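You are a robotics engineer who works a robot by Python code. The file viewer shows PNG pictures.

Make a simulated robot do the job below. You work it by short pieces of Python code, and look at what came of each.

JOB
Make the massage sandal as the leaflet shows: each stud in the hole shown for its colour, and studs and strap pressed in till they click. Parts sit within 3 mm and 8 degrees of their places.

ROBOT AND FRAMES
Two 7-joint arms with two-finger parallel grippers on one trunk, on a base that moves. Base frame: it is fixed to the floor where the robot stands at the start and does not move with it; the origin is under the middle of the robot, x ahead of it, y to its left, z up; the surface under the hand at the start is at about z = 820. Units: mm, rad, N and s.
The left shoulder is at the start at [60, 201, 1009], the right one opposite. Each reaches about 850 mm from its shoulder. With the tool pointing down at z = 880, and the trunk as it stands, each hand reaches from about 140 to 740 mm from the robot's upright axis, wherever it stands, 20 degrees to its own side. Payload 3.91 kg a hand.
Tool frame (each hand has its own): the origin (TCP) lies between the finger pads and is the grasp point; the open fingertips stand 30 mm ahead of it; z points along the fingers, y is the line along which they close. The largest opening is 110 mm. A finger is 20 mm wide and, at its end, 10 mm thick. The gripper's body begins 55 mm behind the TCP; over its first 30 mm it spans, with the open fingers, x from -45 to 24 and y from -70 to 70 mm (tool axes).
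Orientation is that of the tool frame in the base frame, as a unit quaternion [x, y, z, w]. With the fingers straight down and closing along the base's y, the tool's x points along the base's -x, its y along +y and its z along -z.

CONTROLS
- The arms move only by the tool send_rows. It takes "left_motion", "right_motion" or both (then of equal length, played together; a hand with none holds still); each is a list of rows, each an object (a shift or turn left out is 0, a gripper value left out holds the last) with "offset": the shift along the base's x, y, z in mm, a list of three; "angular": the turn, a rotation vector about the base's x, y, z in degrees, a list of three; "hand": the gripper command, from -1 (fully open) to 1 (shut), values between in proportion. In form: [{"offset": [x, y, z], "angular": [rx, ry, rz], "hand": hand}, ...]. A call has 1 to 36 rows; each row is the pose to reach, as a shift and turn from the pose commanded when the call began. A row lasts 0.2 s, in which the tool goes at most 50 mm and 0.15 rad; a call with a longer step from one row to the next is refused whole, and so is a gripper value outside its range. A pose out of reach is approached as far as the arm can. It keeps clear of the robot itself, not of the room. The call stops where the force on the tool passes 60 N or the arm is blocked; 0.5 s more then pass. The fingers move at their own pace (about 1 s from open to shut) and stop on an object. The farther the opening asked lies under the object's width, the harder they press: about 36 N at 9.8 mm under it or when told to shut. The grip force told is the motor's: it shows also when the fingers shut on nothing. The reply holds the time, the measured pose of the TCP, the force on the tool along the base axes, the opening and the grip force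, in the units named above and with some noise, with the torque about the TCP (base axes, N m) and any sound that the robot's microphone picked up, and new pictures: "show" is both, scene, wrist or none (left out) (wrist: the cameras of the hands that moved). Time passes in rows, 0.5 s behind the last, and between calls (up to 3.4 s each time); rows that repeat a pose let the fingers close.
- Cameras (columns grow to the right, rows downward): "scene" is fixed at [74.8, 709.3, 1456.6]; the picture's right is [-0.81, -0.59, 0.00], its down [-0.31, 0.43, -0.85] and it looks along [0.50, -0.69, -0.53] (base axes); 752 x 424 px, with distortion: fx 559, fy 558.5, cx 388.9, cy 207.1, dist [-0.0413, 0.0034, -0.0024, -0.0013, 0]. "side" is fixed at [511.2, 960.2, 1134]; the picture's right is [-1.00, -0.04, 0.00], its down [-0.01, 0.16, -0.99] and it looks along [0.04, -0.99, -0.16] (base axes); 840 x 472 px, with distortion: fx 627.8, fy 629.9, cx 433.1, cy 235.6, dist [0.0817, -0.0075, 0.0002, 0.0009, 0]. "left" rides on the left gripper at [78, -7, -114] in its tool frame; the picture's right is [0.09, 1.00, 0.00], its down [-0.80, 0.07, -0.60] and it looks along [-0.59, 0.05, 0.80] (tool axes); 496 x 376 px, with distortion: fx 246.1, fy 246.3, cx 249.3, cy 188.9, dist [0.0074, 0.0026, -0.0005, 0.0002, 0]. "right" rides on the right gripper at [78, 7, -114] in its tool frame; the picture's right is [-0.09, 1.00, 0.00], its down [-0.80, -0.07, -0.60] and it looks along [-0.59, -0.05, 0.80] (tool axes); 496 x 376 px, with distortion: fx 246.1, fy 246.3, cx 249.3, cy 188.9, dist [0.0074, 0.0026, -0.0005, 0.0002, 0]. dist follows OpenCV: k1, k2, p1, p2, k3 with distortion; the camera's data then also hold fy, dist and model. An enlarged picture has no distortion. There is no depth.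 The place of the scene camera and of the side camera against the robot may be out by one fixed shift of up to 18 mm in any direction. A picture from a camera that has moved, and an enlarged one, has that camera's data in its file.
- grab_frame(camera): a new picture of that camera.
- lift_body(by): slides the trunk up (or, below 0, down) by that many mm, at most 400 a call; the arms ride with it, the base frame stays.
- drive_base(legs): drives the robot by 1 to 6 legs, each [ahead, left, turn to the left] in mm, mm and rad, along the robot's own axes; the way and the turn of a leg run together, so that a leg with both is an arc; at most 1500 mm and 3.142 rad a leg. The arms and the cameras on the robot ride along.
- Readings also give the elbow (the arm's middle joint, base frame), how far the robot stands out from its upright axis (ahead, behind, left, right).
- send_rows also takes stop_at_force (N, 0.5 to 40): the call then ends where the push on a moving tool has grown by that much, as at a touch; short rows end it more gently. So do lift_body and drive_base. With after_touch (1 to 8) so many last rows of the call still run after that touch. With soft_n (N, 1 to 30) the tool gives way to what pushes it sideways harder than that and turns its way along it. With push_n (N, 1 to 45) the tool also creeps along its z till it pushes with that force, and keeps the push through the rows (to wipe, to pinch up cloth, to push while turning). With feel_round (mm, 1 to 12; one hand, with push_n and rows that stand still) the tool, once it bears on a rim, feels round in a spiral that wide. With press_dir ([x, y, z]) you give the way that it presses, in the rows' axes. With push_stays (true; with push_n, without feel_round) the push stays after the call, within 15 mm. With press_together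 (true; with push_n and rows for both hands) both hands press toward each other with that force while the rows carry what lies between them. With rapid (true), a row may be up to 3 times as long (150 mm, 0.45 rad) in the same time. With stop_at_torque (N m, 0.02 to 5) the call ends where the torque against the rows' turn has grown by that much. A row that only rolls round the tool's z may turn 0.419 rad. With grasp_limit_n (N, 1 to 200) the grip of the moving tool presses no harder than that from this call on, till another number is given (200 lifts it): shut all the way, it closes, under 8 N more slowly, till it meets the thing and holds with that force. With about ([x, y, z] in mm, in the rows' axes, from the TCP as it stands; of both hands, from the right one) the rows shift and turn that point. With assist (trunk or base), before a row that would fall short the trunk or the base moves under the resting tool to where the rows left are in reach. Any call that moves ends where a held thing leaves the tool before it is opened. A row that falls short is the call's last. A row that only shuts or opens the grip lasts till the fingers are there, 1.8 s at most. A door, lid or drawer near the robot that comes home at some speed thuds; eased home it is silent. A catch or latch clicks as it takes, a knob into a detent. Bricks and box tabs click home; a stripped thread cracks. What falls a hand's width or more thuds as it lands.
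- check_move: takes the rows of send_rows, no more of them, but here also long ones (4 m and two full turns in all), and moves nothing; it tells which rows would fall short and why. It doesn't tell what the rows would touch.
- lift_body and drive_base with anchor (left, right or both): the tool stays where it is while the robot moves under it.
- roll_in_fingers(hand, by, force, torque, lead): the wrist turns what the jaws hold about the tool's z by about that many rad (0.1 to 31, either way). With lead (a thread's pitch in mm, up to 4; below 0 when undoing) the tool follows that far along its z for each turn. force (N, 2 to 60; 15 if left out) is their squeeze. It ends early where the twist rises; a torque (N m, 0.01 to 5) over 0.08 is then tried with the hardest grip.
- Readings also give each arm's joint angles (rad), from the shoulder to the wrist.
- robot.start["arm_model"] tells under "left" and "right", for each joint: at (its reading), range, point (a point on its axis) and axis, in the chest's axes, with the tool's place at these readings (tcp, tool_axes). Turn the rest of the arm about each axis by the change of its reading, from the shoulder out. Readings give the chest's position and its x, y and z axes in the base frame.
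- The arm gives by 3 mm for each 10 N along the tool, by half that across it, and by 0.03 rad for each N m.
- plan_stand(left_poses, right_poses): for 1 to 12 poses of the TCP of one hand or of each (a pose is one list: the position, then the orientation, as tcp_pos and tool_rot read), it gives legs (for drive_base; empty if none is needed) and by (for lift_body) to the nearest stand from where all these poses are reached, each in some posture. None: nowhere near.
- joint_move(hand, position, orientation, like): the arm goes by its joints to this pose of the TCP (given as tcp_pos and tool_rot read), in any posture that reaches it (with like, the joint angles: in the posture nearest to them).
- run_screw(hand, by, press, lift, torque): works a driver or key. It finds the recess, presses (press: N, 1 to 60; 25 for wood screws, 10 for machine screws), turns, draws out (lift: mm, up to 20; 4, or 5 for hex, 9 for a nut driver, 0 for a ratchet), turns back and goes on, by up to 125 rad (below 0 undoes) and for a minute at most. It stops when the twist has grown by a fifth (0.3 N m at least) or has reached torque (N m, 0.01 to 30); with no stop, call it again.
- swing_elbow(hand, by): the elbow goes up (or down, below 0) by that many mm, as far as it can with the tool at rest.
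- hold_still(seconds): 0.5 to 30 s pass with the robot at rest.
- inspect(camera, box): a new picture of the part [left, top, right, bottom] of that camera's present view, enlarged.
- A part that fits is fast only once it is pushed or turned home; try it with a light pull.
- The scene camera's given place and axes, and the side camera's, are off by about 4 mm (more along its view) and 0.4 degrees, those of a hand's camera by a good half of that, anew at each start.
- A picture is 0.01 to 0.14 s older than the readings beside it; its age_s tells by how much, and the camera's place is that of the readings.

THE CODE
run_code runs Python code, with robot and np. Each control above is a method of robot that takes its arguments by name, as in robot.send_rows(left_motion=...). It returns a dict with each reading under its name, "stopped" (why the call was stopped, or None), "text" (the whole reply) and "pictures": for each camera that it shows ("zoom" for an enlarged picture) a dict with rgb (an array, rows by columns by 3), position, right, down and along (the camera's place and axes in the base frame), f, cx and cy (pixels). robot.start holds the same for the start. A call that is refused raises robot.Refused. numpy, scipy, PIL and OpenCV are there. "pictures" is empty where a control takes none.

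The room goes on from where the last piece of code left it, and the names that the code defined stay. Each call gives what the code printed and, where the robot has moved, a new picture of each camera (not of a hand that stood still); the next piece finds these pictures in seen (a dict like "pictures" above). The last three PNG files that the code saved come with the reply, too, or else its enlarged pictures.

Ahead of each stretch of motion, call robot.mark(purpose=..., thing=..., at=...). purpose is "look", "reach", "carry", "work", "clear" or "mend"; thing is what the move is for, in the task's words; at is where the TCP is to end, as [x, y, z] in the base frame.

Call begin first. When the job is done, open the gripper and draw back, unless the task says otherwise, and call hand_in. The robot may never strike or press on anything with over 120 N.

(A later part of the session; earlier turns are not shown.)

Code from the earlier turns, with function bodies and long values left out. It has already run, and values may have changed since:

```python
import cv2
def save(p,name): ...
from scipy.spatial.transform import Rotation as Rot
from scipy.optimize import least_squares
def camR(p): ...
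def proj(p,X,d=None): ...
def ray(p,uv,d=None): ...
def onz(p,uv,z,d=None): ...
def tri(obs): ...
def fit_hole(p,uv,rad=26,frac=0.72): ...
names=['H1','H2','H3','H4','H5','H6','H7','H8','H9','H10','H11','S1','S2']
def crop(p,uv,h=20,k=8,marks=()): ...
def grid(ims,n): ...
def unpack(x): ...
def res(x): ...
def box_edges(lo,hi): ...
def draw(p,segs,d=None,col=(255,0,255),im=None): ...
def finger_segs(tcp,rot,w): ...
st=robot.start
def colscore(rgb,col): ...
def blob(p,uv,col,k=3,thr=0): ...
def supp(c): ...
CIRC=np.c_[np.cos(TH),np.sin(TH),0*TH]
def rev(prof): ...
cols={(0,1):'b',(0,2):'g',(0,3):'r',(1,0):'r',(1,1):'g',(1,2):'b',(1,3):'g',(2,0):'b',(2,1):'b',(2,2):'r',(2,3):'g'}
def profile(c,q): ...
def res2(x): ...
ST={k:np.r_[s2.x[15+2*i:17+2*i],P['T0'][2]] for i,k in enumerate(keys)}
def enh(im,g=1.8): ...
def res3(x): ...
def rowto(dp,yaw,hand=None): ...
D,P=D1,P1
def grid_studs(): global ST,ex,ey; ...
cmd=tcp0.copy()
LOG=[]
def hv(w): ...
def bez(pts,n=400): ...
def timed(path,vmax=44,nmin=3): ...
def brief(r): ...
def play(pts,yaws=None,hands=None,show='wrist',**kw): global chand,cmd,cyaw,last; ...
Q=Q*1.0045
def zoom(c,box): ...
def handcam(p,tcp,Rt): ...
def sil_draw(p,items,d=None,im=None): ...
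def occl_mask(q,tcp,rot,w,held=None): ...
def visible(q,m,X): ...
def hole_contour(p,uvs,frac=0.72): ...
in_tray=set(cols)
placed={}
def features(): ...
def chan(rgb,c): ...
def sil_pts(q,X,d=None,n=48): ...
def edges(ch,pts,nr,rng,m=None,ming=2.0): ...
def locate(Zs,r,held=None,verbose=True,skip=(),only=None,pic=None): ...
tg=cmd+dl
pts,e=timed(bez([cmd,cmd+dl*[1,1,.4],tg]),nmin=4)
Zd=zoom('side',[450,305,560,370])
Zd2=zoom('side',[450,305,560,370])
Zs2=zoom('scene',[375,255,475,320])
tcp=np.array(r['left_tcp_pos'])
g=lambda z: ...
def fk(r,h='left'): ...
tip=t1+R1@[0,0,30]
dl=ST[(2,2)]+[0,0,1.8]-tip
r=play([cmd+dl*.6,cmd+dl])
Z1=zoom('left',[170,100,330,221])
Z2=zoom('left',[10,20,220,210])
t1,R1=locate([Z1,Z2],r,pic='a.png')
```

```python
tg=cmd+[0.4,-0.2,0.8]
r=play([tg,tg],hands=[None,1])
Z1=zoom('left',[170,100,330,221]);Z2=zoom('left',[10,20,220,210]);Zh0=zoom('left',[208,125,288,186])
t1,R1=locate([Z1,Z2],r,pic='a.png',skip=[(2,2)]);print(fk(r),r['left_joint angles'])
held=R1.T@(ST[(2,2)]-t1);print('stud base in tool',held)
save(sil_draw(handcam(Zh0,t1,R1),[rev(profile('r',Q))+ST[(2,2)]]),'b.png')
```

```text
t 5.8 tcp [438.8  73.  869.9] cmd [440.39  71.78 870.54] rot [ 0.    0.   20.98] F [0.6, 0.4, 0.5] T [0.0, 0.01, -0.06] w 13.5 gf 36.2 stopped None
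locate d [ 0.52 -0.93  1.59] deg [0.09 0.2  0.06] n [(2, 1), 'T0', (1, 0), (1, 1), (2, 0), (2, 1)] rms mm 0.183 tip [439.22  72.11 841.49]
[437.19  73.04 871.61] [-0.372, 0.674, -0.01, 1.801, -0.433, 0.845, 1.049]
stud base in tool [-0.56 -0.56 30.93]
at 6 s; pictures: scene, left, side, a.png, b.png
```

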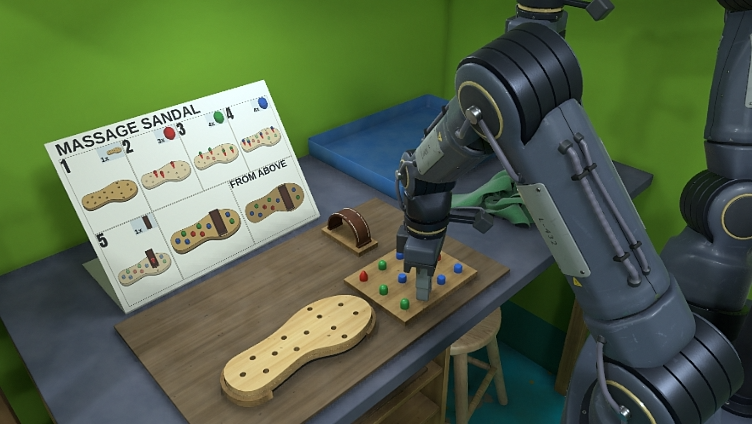

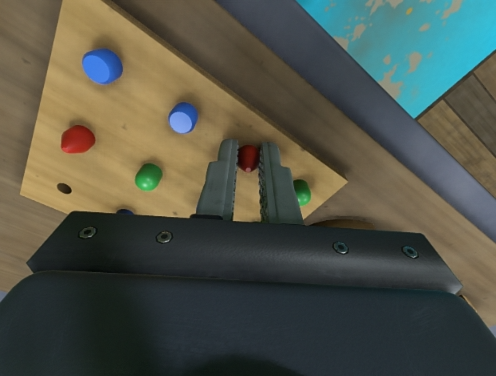

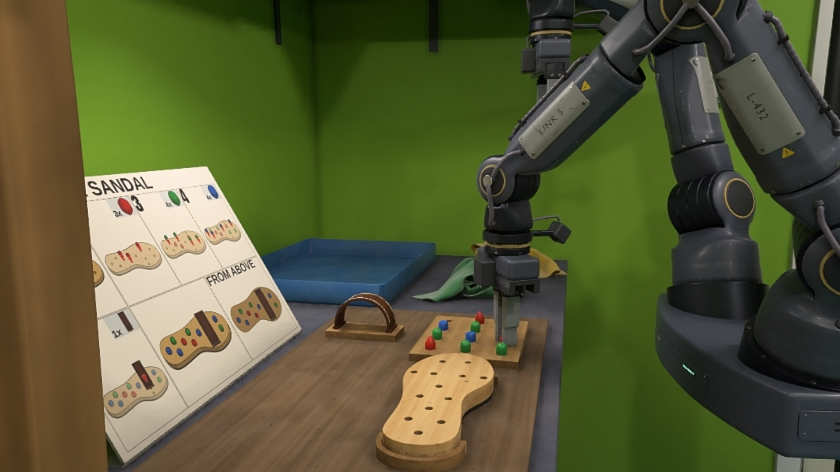

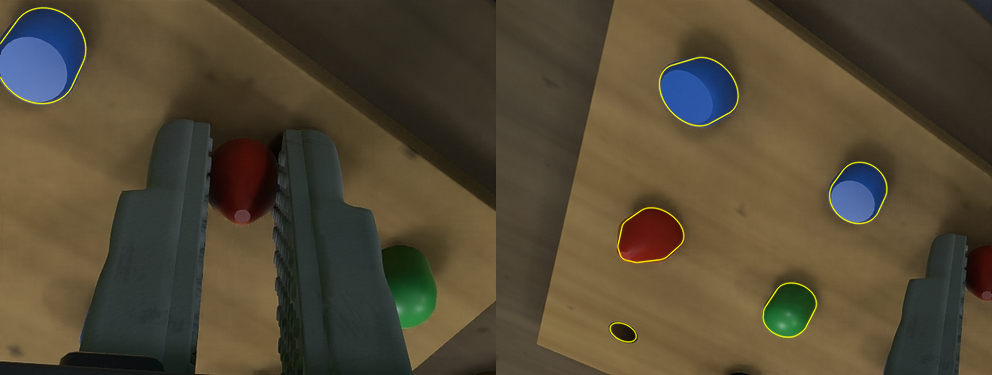

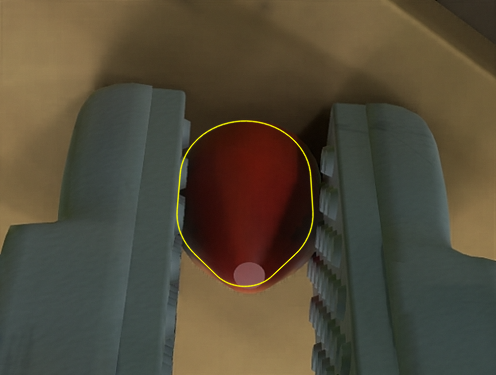

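```python
def sample(path,up=(5,11,19,28,37),down=(36,26,17,10,5,1.5),vmax=45):
    s=np.r_[0,np.cumsum(np.linalg.norm(np.diff(path,axis=0),axis=1))];L=s[-1]
    up=list(up);down=list(down)
    while sum(up)+sum(down)>L+0.5*max(up[-1],down[0]) and len(up)+len(down)>4:
        if up[-1]>down[0] and len(up)>2: up.pop()
        else: down.pop(0)
    n=max(0,int(np.ceil((L-sum(up)-sum(down))/vmax)))
    mid=np.array(up[2:]+[min(vmax,max(up[-1],down[0])+9)]*n+down,float)
    mid*= (L-sum(up[:2]))/mid.sum()
    ss=np.cumsum(np.r_[up[:2],mid])
    return np.stack([np.interp(ss,s,path[:,i]) for i in range(3)],1),ss/L
def arc(a,b,ztop,lift=16,drop=5):
    a=np.array(a,float);b=np.array(b,float);a1=a+[0,0,lift];b1=b+[0,0,drop]
    c=bez([a1,[a[0],a[1],(a1[2]+ztop)/2+5],[a[0],a[1],ztop+6],[b[0],b[1],ztop+6],[b[0],b[1],(b1[2]+ztop)/2+5],b1])
    return np.r_[[a],c,[b]]
in_tray.discard((2,2))
tg=P['H5']+[0,0,31+15]
pts,e=sample(arc(cmd,tg,930));print(pts)
robot.mark(purpose='carry',thing='first red stud',at=list(map(float,P['H5']+[0,0,31])))
r=play(pts)
def heldpts(c,h): return np.r_[rev([(a+.5,-b) for a,b in profile(c,Q)]),rev([(4.8,11)])]+h
Z1=zoom('left',[170,90,330,211]);Z2=zoom('left',[60,60,230,210]);Z3=zoom('left',[270,90,440,220]);Zh1=zoom('left',[208,125,288,186])
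t1,R1=locate([Z1,Z2,Z3],r,held=heldpts('r',held),pic='a.png');print(fk(r),r['left_joint angles'])
def zoomat(c,X,hw):
    uv=proj(st['pictures'][c],X,D[c])[0];return zoom(c,[uv[0]-hw,uv[1]-hw*.56,uv[0]+hw,uv[1]+hw*.56])
Zd=zoomat('side',P['H5']+[0,0,10],55);Zs=zoomat('scene',P['H5']+[0,0,10],50);save(Zd,'b.png');save(Zs,'c.png')
print('stud base',t1+R1@held,P['H5'])
```

```text
[[440.39  71.78 875.54]
 [440.39  71.78 886.54]
 [442.13  76.82 904.15]
 [450.13 100.02 916.77]
 [461.92 134.2  923.84]
 [476.48 176.44 927.52]
 [491.1  218.83 927.95]
 [502.78 252.68 925.8 ]
 [511.11 276.84 921.65]
 [516.15 291.45 915.02]
 [517.41 295.1  906.22]
 [517.41 295.11 901.23]
 [517.41 295.11 899.74]]
t 8.7 tcp [516.1 294.8 898.7] cmd [517.41 295.11 899.74] rot [-0.12  0.   20.98] F [0.3, 0.5, -1.1] T [0.02, 0.0, -0.01] w 13.5 gf 35.9 stopped None
locate d [-0.5  -0.6   2.05] deg [-0.02  0.07  0.04] n ['H2', 'H7', 'H7', 'H8', 'H9', 'H10', 'S1', 'H1', 'H2'] rms mm 0.029 tip [515.58 294.13 870.75]
[514.42 294.89 901.35] [0.068, 0.592, -0.073, 1.51, -0.36, 1.025, 0.424]
stud base [516.3  293.81 869.82] [517.41 295.11 853.74]
at 9 s; pictures: scene, left, side, a.png, b.png, c.png
```

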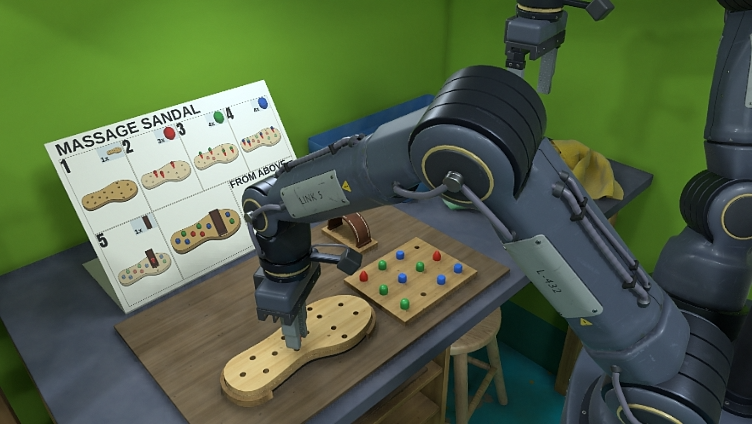

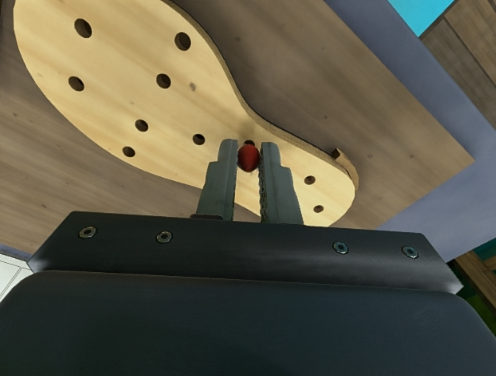

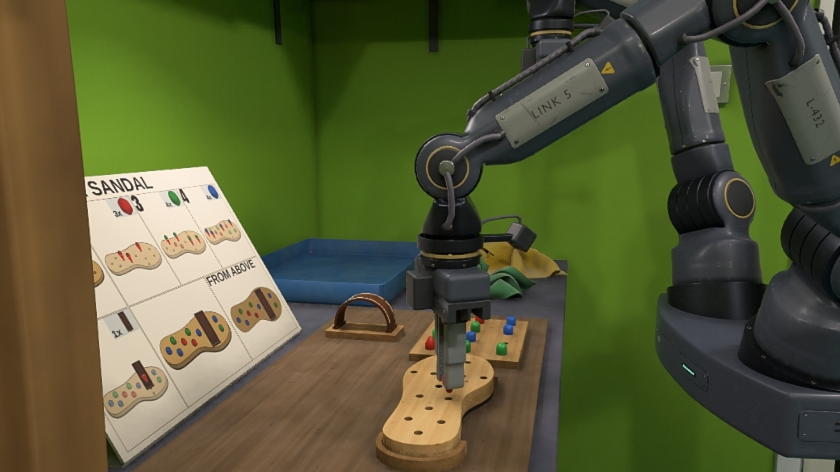

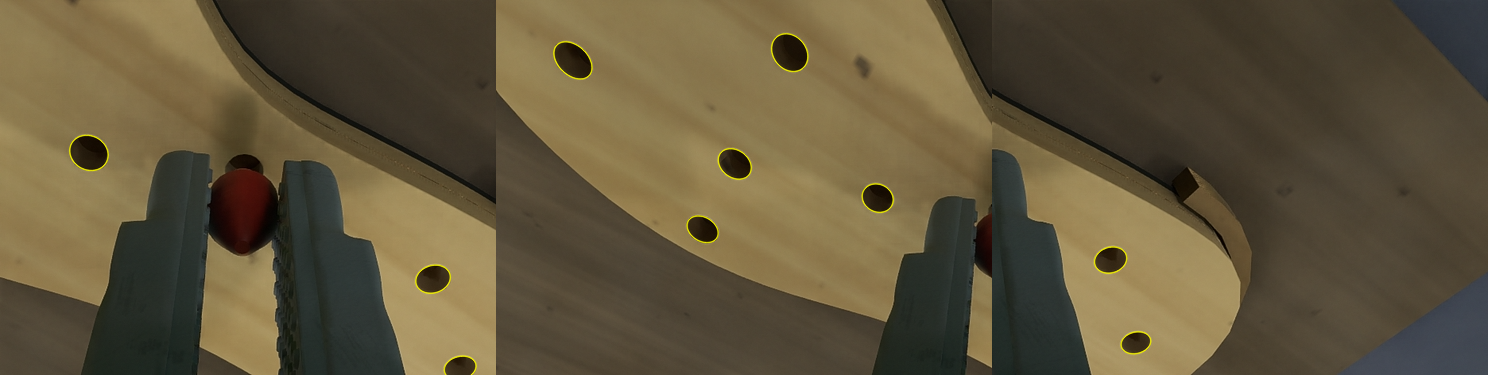

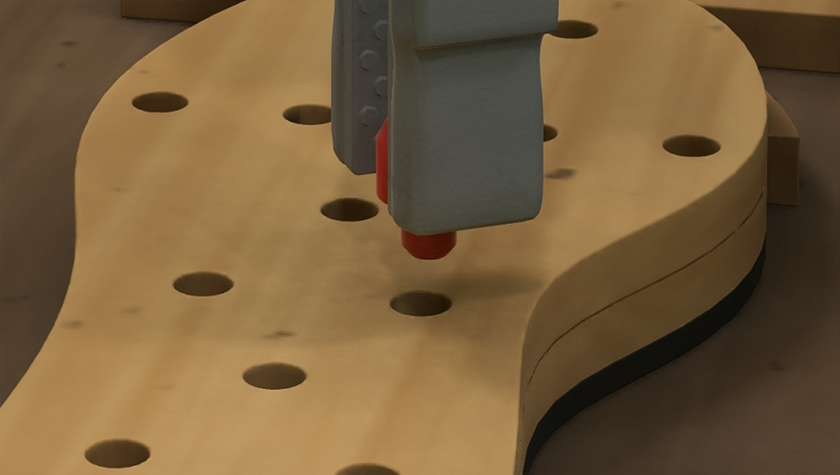

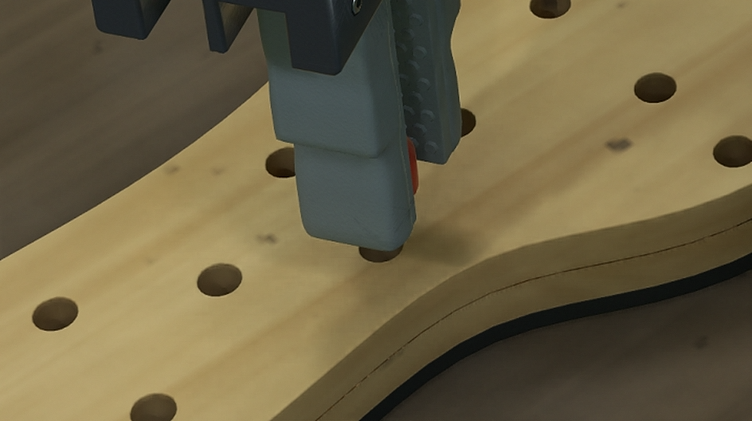

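```python
held[1]=-0.15
base=t1+R1@held
for Lp in (7,8,9,10): print(Lp,proj(Zd,CIRC*2.7+base-[0,0,Lp],D['side']).max(0)[1],proj(Zd,base-[0,0,Lp],D['side']))
dl=P['H5']-base;print(dl)
c0=cmd.copy();xy=dl*[1,1,0]
r=play([c0+xy*.7+[0,0,-2.5],c0+xy+[0,0,-6],c0+xy+[0,0,-9],c0+xy+[0,0,-11.5],c0+xy+[0,0,-14],c0+dl],stop_at_force=10)
print(r['text'])
Z1=zoom('left',[170,90,330,211]);Z2=zoom('left',[50,60,230,210]);Z3=zoom('left',[270,90,440,220]);Zh2=zoom('left',[208,125,288,186])
t1,R1=locate([Z1,Z2,Z3],r,held=heldpts('r',held));print(fk(r),r['left_joint angles'])
Zd=zoomat('side',P['H5']+[0,0,10],55);save(Zd,'b.png');save(np.hstack([Zh1['rgb'],Zh2['rgb']]),'a.png')
print('stud base',t1+R1@held,P['H5'])
```

```text
7 248.3190353219445 [[428.83 240.69]]
8 254.9955073836586 [[428.82 247.35]]
9 261.668854292162 [[428.8 254. ]]
10 268.33907824119547 [[428.78 260.64]]
[  1.26   0.93 -16.08]
t 10.4 tcp [518.6 296.4 884.2] cmd [518.67 296.04 883.66] rot [ 0.    0.   20.98] F [-0.9, 0.3, 1.6] T [-0.04, 0.02, 0.01] w 13.5 gf 36.8 stopped None
clock: 10.4
left_tcp_pos: [518.6, 296.4, 884.2]
left_tool_rot: [-0.182, 0.983, 0.0, 0.0]
left_force: [-0.9, 0.3, 1.6]
left_torque: [-0.04, 0.02, 0.01]
left_width: 13.5
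left_grip_force: 36.8
left_joint angles: [0.079, 0.621, -0.077, 1.513, -0.361, 0.99, 0.424]
left_elbow: [254.5, 311.7, 1261.5]
right_tcp_pos: [364.5, -92.8, 1173.1]
right_tool_rot: [0.001, 1.0, 0.0, -0.001]
right_force: [0.1, 0.5, -0.3]
right_torque: [0.0, -0.01, 0.0]
right_width: 110.3
right_grip_force: 0.0
right_joint angles: [-0.48, 0.204, 0.201, 1.436, -0.314, 1.724, 0.668]
right_elbow: [118.1, -286.8, 1330.8]
left joints allow a turn about the tool's z of: [3.84, -3.491]
trunk travel left (down, up): [-453.0, 137.0]
robot x, y, heading: [1.7, -2.9, -0.003]
stands out: [566.0, 287.0, 371.0, 363.0]
chest position: [1.4, 1.2, 1009.5]
chest axes: [[1.0, 0.0, -0.0017], [0.0, 1.0, -0.0003], [0.0017, 0.0003, 1.0]]
locate d [-1.37 -1.22  1.25] deg [-0.11  0.06  0.19] n ['H2', 'H7', 'H7', 'H8', 'H9', 'H10', 'S1', 'H2'] rms mm 0.028 tip [517.2  295.12 855.45]
[516.39 295.76 886.03] [0.079, 0.621, -0.077, 1.513, -0.361, 0.99, 0.424]
stud base [517.77 295.18 854.52] [517.41 295.11 853.74]
at 10 s; pictures: scene, left, side, b.png, a.png
```

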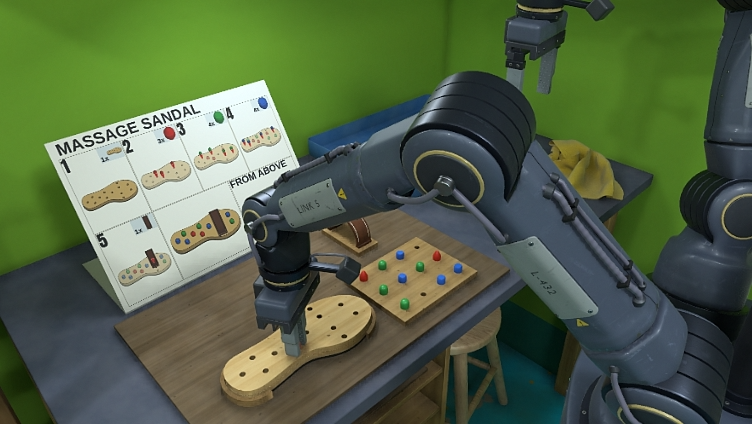

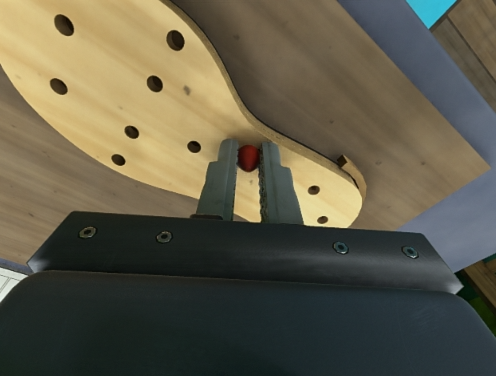

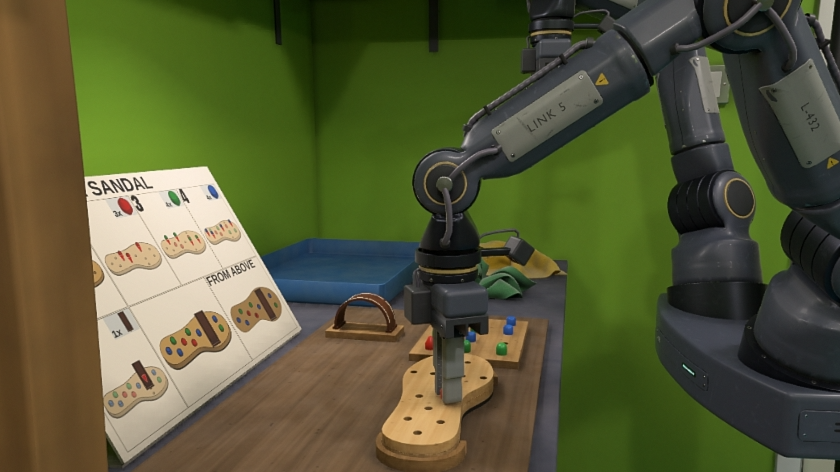

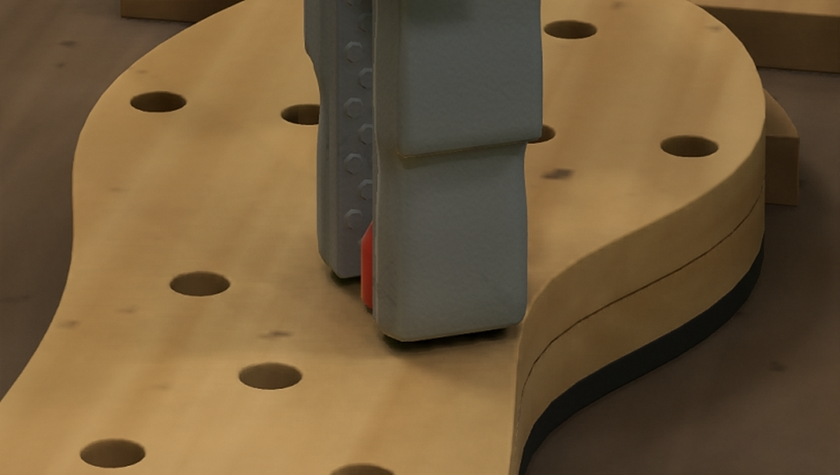

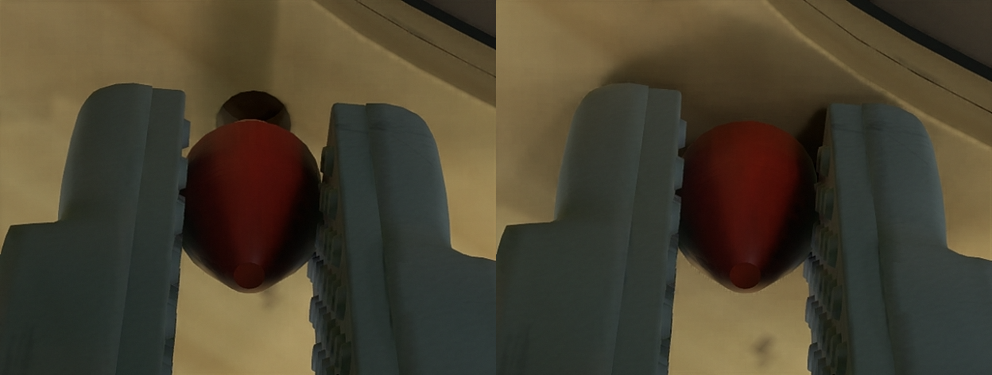

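```python
robot.mark(purpose='work',thing='first red stud',at=list(map(float,P['H5']+[0,0,30])))
c0=cmd.copy()
r=play([c0+[0,0,-z] for z in (2,4,5.5,7)])
print(r['text']);print(r.keys())
Z1=zoom('left',[170,90,330,211]);Z2=zoom('left',[50,60,230,210]);Z3=zoom('left',[270,90,440,220]);Zh3=zoom('left',[208,125,288,186])
t1,R1=locate([Z1,Z2,Z3],r,held=heldpts('r',held))
Zd=zoomat('side',P['H5']+[0,0,10],55);save(Zd,'b.png');save(np.hstack([Zh2['rgb'],Zh3['rgb']]),'a.png')
print('stud base',t1+R1@held,P['H5'])
```

```text
t 11.4 tcp [518.  295.4 884.4] cmd [518.67 296.04 876.66] rot [ 0.    0.   20.98] F [-2.7, -0.7, 16.8] T [0.03, 0.08, -0.01] w 13.5 gf 36.0 stopped None
clock: 11.4
left_tcp_pos: [518.0, 295.4, 884.4]
left_tool_rot: [-0.182, 0.983, 0.0, 0.0]
left_force: [-2.7, -0.7, 16.8]
left_torque: [0.03, 0.08, -0.01]
left_width: 13.5
left_grip_force: 36.0
left_joint angles: [0.079, 0.625, -0.079, 1.513, -0.363, 0.984, 0.424]
left_elbow: [253.7, 307.7, 1258.7]
right_tcp_pos: [364.6, -94.3, 1172.7]
right_tool_rot: [0.001, 1.0, 0.0, -0.001]
right_force: [-0.5, 0.0, -0.1]
right_torque: [-0.01, 0.01, 0.05]
right_width: 110.3
right_grip_force: 0.1
right_joint angles: [-0.48, 0.208, 0.199, 1.436, -0.314, 1.723, 0.667]
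right_elbow: [121.9, -286.3, 1332.7]
left joints allow a turn about the tool's z of: [3.84, -3.491]
trunk travel left (down, up): [-453.0, 137.0]
robot x, y, heading: [1.7, -2.9, -0.003]
stands out: [565.0, 287.0, 371.0, 363.0]
chest position: [0.4, -0.3, 1008.8]
chest axes: [[1.0, 0.0001, -0.0006], [-0.0001, 1.0, 0.0001], [0.0006, -0.0001, 1.0]]
heard: snap
dict_keys(['stopped', 'text', 'clock', 'left_tcp_pos', 'left_tool_rot', 'left_force', 'left_torque', 'left_width', 'left_grip_force', 'left_joint angles', 'left_elbow', 'right_tcp_pos', 'right_tool_rot', 'right_force', 'right_torque', 'right_width', 'right_grip_force', 'right_joint angles', 'right_elbow', "left joints allow a turn about the tool's z of", 'trunk travel left (down, up)', 'robot x, y, heading', 'stands out', 'chest position', 'chest axes', 'heard', 'pictures'])
locate d [-1.27 -0.46 -0.03] deg [-0.04  0.02  0.26] n ['H2', 'H7', 'H7', 'H8', 'H9', 'H10', 'S1', 'H2'] rms mm 0.027 tip [516.72 294.92 854.37]
stud base [517.29 294.98 853.44] [517.41 295.11 853.74]
at 11 s; pictures: scene, side, b.png, a.png
```

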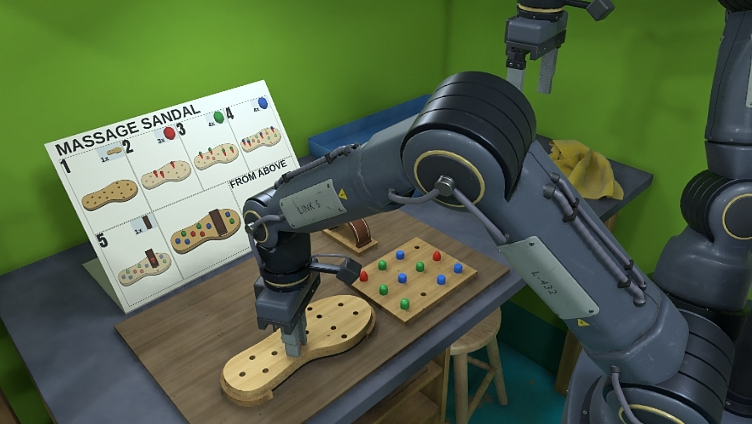

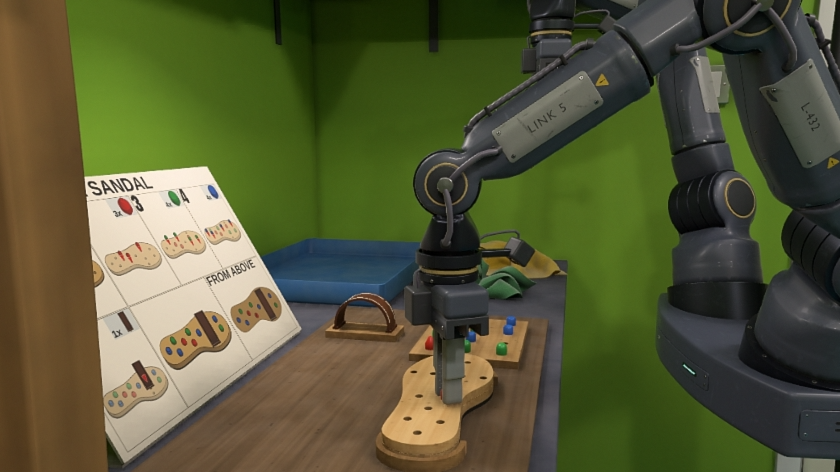

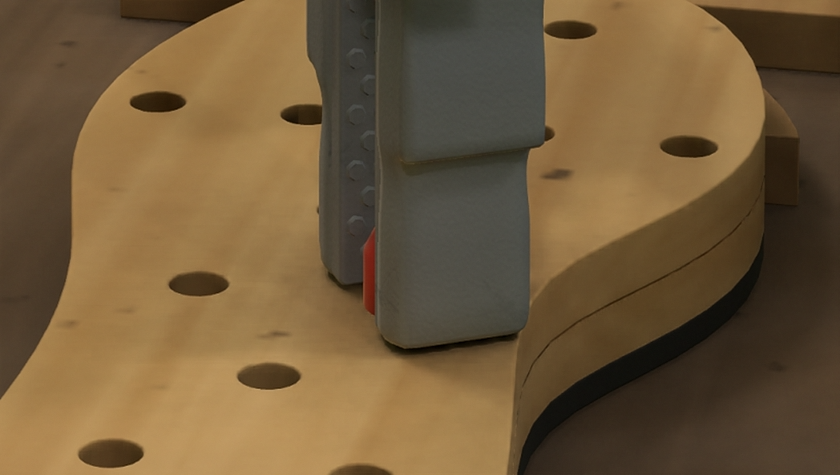

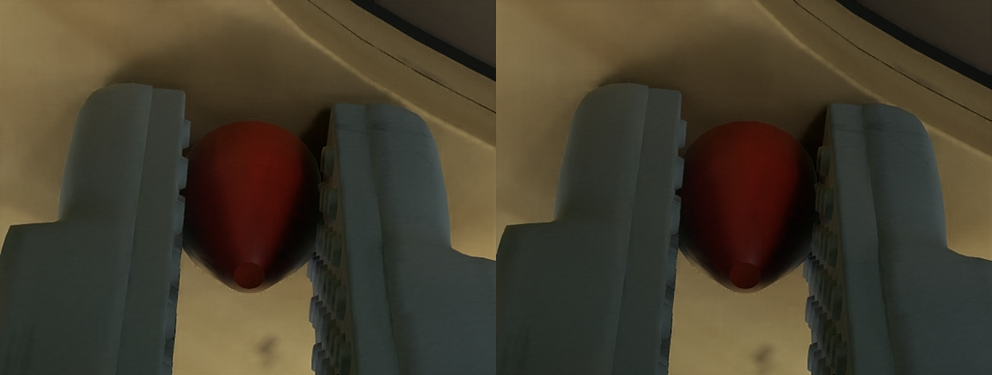

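```python
placed['H5']='r'
Zd_prev=Zd
c0=cmd.copy()
r=play([c0+[0,0,z] for z in (4,7.5,9)])
print(r.get('heard'))
Z1=zoom('left',[170,90,330,211]);Z2=zoom('left',[50,60,230,210]);Z3=zoom('left',[270,90,440,220]);Zh4=zoom('left',[208,125,288,186])
t1,R1=locate([Z1,Z2,Z3],r,held=heldpts('r',held))
Zd=zoomat('side',P['H5']+[0,0,10],55);save(Zd,'b.png');save(np.hstack([Zh3['rgb'],Zh4['rgb']]),'a.png')
print('stud base',t1+R1@held,P['H5'])
for uv in ((158,101),(689,146),(198,284),(268,376),(110,453)): print(fit_hole(Zd,uv,40)[0]-fit_hole(Zd_prev,uv,40)[0])
g=lambda z:z['rgb'][100:220,390:520].astype(np.float32).mean(2)
print(cv2.phaseCorrelate(g(Zd_prev),g(Zd)))
```

```text
t 12.2 tcp [518.7 295.2 884. ] cmd [518.67 296.04 885.66] rot [ 0.    0.12 20.98] F [-0.2, -0.4, -3.1] T [0.05, 0.03, 0.0] w 13.5 gf 35.7 stopped None
None
locate d [-1.97 -0.05  0.4 ] deg [-0.4  -0.1   0.18] n ['H2', 'H7', 'H7', 'H8', 'H9', 'H10', 'S1', 'H2'] rms mm 0.029 tip [516.72 294.93 854.4 ]
stud base [517.29 294.98 853.47] [517.41 295.11 853.74]
[ 1.28 -1.27]
[ 1.55 -4.36]
[ 2.35 -4.5 ]
[ 2.77 -6.41]
[ 3.29 -7.01]
((1.7539533241580045, -6.018660117453166), 0.8201325400081682)
at 12 s; pictures: scene, side, b.png, a.png
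```

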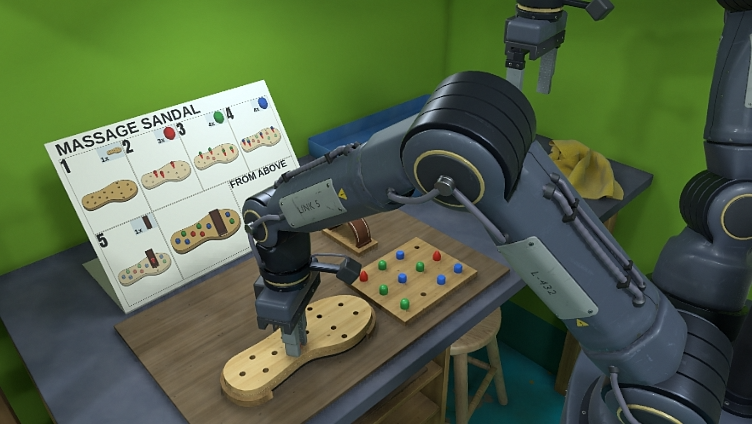

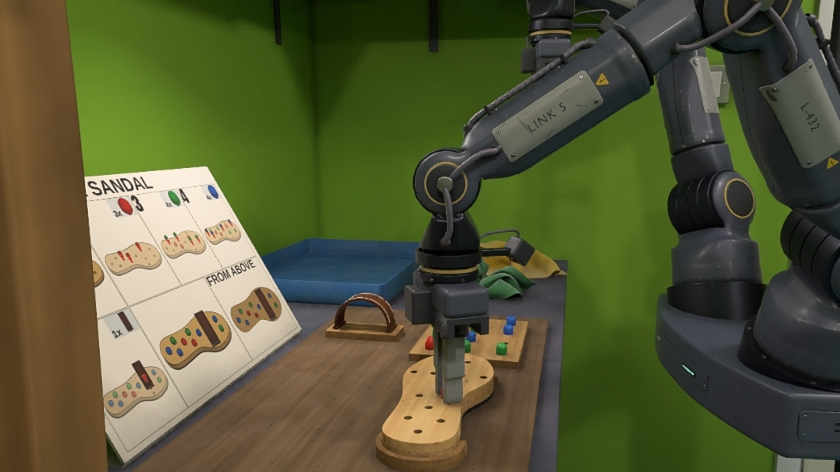

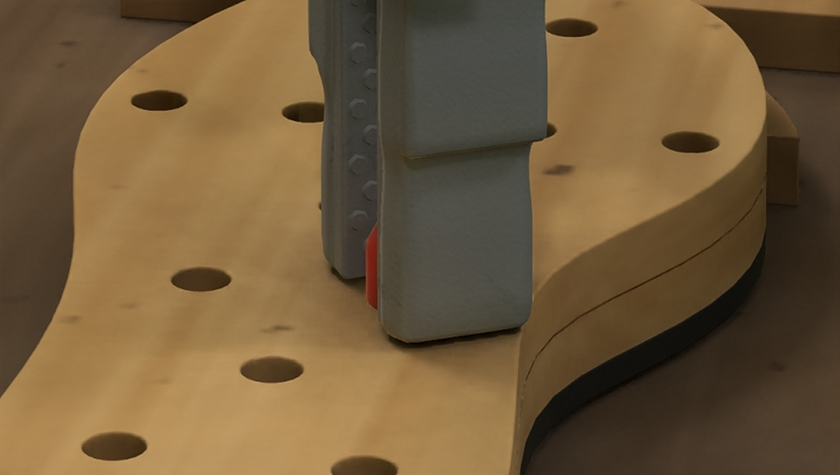

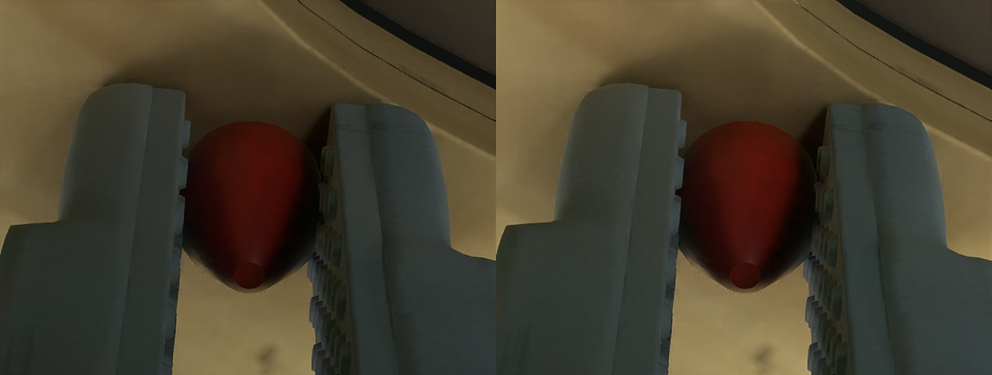

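```python
def L(a): return [float(x) for x in a]
def views():
    return [zoom('left',[170,70,330,191]),zoom('left',[5,30,235,204]),zoom('left',[265,50,495,224])]
def release(name):
    robot.mark(purpose='clear',thing=name,at=L(cmd))
    return play([cmd.copy()],hands=[hv(22)],show='none')
def reach(k,name,off=(0.3,0,30.7)):
    global t1,R1,r
    tg=ST[k]+off
    robot.mark(purpose='reach',thing=name,at=L(tg))
    pts,e=sample(arc(cmd,tg,925,lift=17,drop=22))
    r=play(pts)
    t1,R1=locate(views(),r,pic='a.png',only=list(cols)+['T0'])
    print('stud in tool',R1.T@(ST[k]-t1),'act-cmd',t1-cmd)
    save(zoomat('side',ST[k]+[0,0,10],55),'b.png')
release('first red stud')
reach((0,3),'second red stud')
```

```text
t 13.0 tcp [516.7 294.1 886.4] cmd [518.67 296.04 885.66] rot [ 0.12  0.23 20.98] F [0.9, 0.4, 0.5] T [-0.01, -0.02, -0.01] w 22.6 gf 0.0 stopped None
t 16.1 tcp [543.6  97.2 872. ] cmd [546.32  98.4  871.26] rot [ 0.12  0.23 20.98] F [1.0, 0.2, -0.8] T [0.01, -0.01, -0.03] w 22.6 gf 0.1 stopped None
locate d [0.01 1.08 0.72] deg [-0.24  0.53  0.01] n [(0, 2), (0, 3), (1, 3), (0, 1), (0, 2), (1, 3)] rms mm 0.168 tip [543.21  98.2  842.72]
stud in tool [-2.73 -0.83 32.13] act-cmd [-2.71 -0.11  1.46]
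at 16 s; pictures: scene, left, side, a.png, b.png
```

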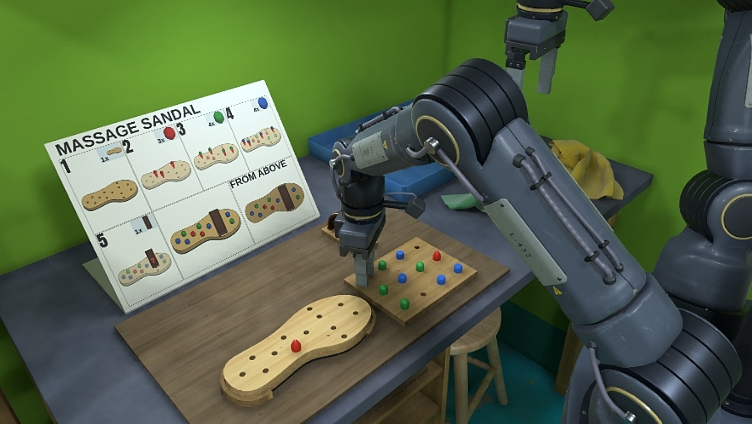

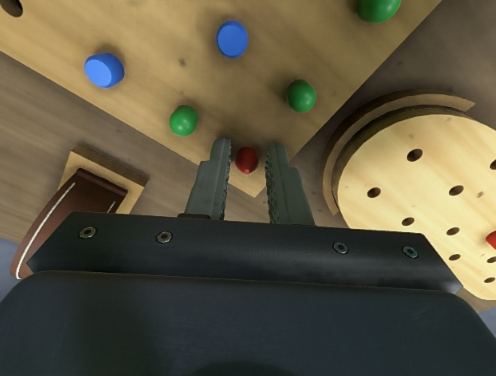

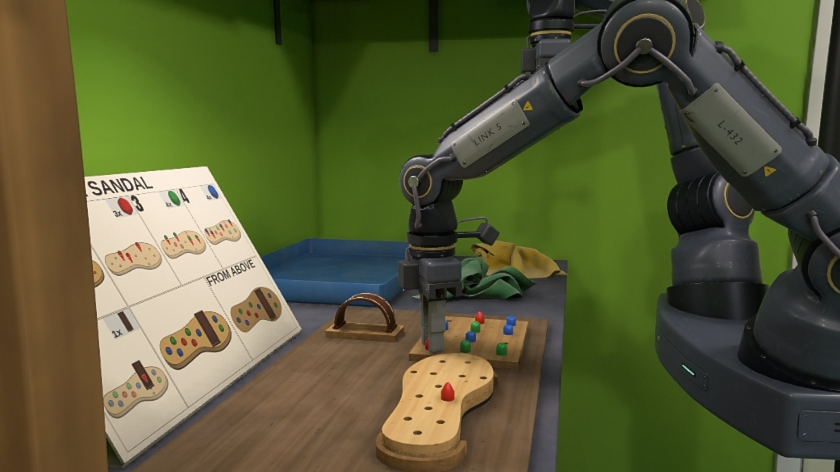

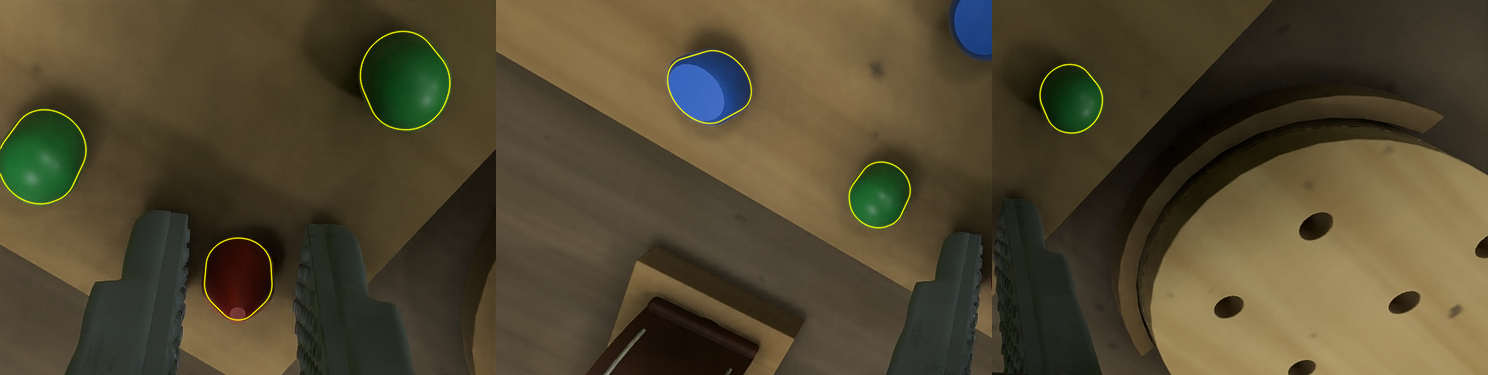

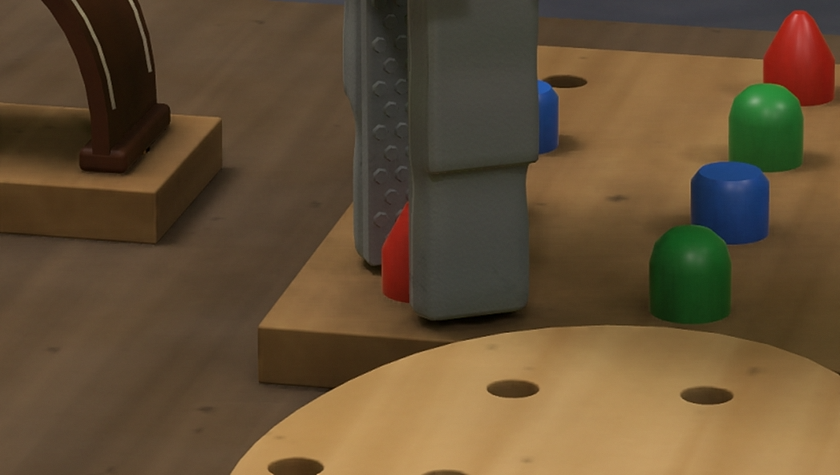

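```python
def grip(k):
    global t1,R1,r,held,Zh0,hcol
    r=play([cmd.copy()],hands=[1],show='none')
    t1,R1=locate(views(),r,only=list(cols)+['T0'],skip=[k])
    held=R1.T@(ST[k]-t1);print('stud base in tool',held);held[1]=-0.15;hcol=cols[k]
    Zh0=zoom('left',[208,125,288,186]);in_tray.discard(k)
    assert 12<r['left_width']<14.5
def side_check(n,base):
    Z=zoomat('side',P[n]+[0,0,10],55)
    peg=np.r_[CIRC*3.9+[0,0,-3],CIRC*3.9+[0,0,-6.8],CIRC*2.7+[0,0,-8.8]]+base
    im=sil_draw(Z,[peg,CIRC*4.3+P[n]],D['side'])
    c=proj(Z,P[n]+[0,0,7],D['side'])[0]
    return np.hstack([crop(Z,c,94,2),crop(im,c,94,2)])
def carry(n,name,hover=13.5,bias=(0.6,0.9,0.4)):
    global t1,R1,r,base
    base=t1+R1@held
    tg=cmd+P[n]+[0,0,hover]-base+bias
    robot.mark(purpose='carry',thing=name,at=L(tg-[0,0,hover]))
    pts,e=sample(arc(cmd,tg,932,drop=10))
    r=play(pts)
    t1,R1=locate(views(),r,held=heldpts(hcol,held),pic='a.png',only=names)
    base=t1+R1@held;print('to go',P[n]-base,'act-cmd',t1-cmd)
    Zh=zoom('left',[208,125,288,186])
    save(np.hstack([side_check(n,base),Zh0['rgb'][:,130:370],Zh['rgb'][:,130:370]]),'b.png')
grip((0,3));carry('H4','second red stud')
```

```text
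t 16.8 tcp [543.2  97.3 872.2] cmd [546.32  98.4  871.26] rot [ 0.12  0.35 20.98] F [-0.4, -0.1, -0.2] T [0.0, -0.01, -0.01] w 13.4 gf 35.5 stopped None
locate d [0.29 0.86 1.08] deg [-0.04  0.07 -0.03] n [(0, 2), (1, 3), (0, 1), (0, 2), (1, 3)] rms mm 0.155 tip [543.26  98.16 843.28]
stud base in tool [-2.68 -0.78 32.71]
t 19.7 tcp [536.5 321.2 898.1] cmd [538.15 320.27 898.34] rot [ 0.12  0.   20.98] F [-0.1, -1.1, -0.2] T [-0.03, -0.01, -0.01] w 13.4 gf 36.6 stopped None
locate d [ 0.3  -0.02  1.02] deg [-0.03  0.01  0.17] n ['H1', 'H2', 'H5', 'H6', 'H5', 'H6', 'H7', 'H8', 'S1', 'H1', 'H2'] rms mm 0.097 tip [536.78 321.23 869.12]
to go [ -2.31  -2.1  -12.67] act-cmd [-1.35  0.91  0.78]
Traceback (most recent call last):
  File "code28", line 26, in <module>
    grip((0,3));carry('H4','second red stud')
                ~~~~~^^^^^^^^^^^^^^^^^^^^^^^^
  File "code28", line 25, in carry
    save(np.hstack([side_check(n,base),Zh0['rgb'][:,130:370],Zh['rgb'][:,130:370]]),'b.png')
         ~~~~~~~~~^^^^^^^^^^^^^^^^^^^^^^^^^^^^^^^^^^^^^^^^^^^^^^^^^^^^^^^^^^^^^^^^^
ValueError: all the input array dimensions except for the concatenation axis must match exactly, but along dimension 0, the array at index 0 has size 376 and the array at index 1 has size 375
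at 20 s; pictures: scene, left, side, a.png
```

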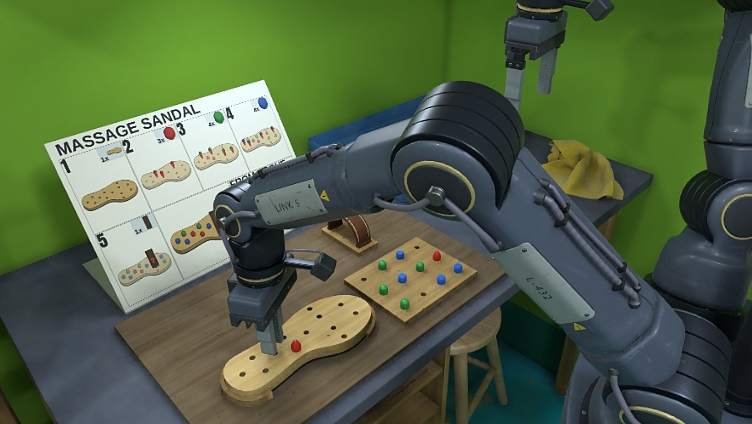

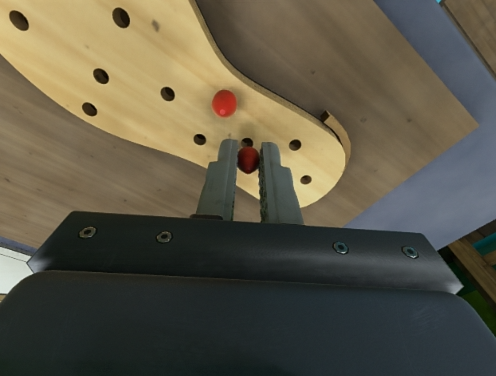

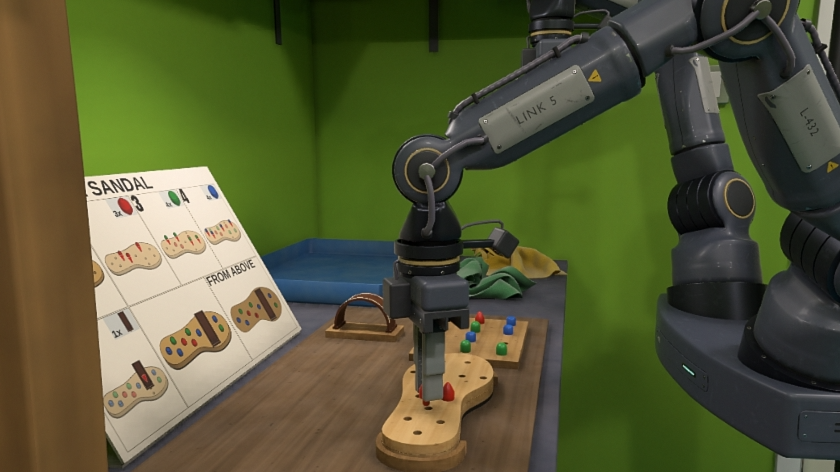

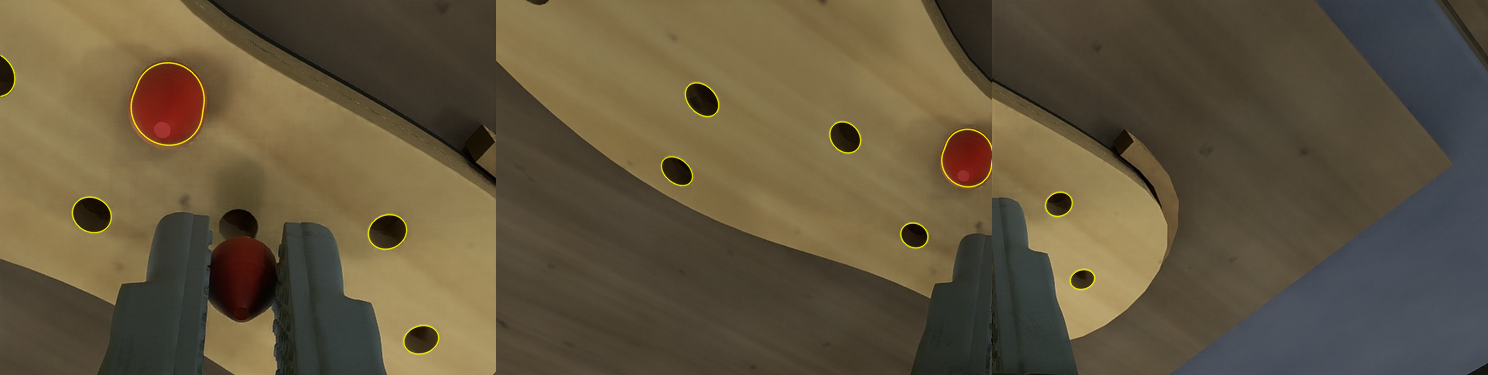

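```python
def sole_shift():
    # where the sole lies now (x, y, yaw) from the two fixed cameras
    Zs=[(zoom('side',[360,345,510,470]),D['side']),(zoom('scene',[210,285,390,410]),D['scene'])]
    c=np.mean([P[n] for n in names],0);x=np.zeros(3)
    def T(X,x): return (X-c)@Rot.from_rotvec([0,0,x[2]]).as_matrix().T+c+[x[0],x[1],0]
    for rng in (1.5,0.7):
        obs=[]
        for Z,d in Zs:
            ch=chan(Z['rgb'],'h')
            for n in names:
                if n in placed: continue
                sc=Z['f']/np.linalg.norm(P[n]-Z['position'])
                pts,nr,X3=sil_pts(Z,CIRC*4.3+P[n],d);pts=proj(Z,T(X3,x),d);off,ok=edges(ch,pts,nr,max(2,rng*sc),ming=5)
                if ok.sum()>=42: obs.append((Z,d,X3[ok],(pts+nr*off[:,None])[ok],nr[ok],sc))
        def f(x):
            o=[]
            for Z,d,X3,pt,nr,sc in obs:
                e=((proj(Z,T(X3,x),d)-pt)*nr).sum(1)/sc;o.append((e-e.mean())/.1)
            return np.concatenate(o)
        x=least_squares(f,x,loss='soft_l1',x_scale=[1,1,.01]).x
    print('sole shift',x[:2],round(np.degrees(x[2]),2),len(obs))
    return lambda X:T(X,x)
def side_check(n,base):
    global Tsole
    Tsole=sole_shift()
    Z=zoomat('side',P[n]+[0,0,10],55)
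    peg=np.r_[CIRC*3.9+[0,0,-3],CIRC*3.9+[0,0,-6.8],CIRC*2.7+[0,0,-8.8]]+base
    c=proj(Z,P[n]+[0,0,7],D['side'])[0]
    Zc=dict(Z);k=3;h=63;Zc['rgb']=enh(crop(Z,c,h,k),1.4);Zc['f']=Z['f']*k;Zc['cx']=(Z['cx']-c[0]+h)*k;Zc['cy']=(Z['cy']-c[1]+h)*k
    im=sil_draw(Zc,[Tsole(peg),Tsole(CIRC*4.3+P[n])],D['side'])
    return np.hstack([Zc['rgb'],im])[:375]
Zh=zoom('left',[208,125,288,186])
save(np.hstack([side_check('H4',base),Zh0['rgb'][:,130:370],Zh['rgb'][:,130:370]]),'b.png')
```

```text
sole shift [0.5  0.02] -0.14 17
at 20 s; pictures: b.png
```

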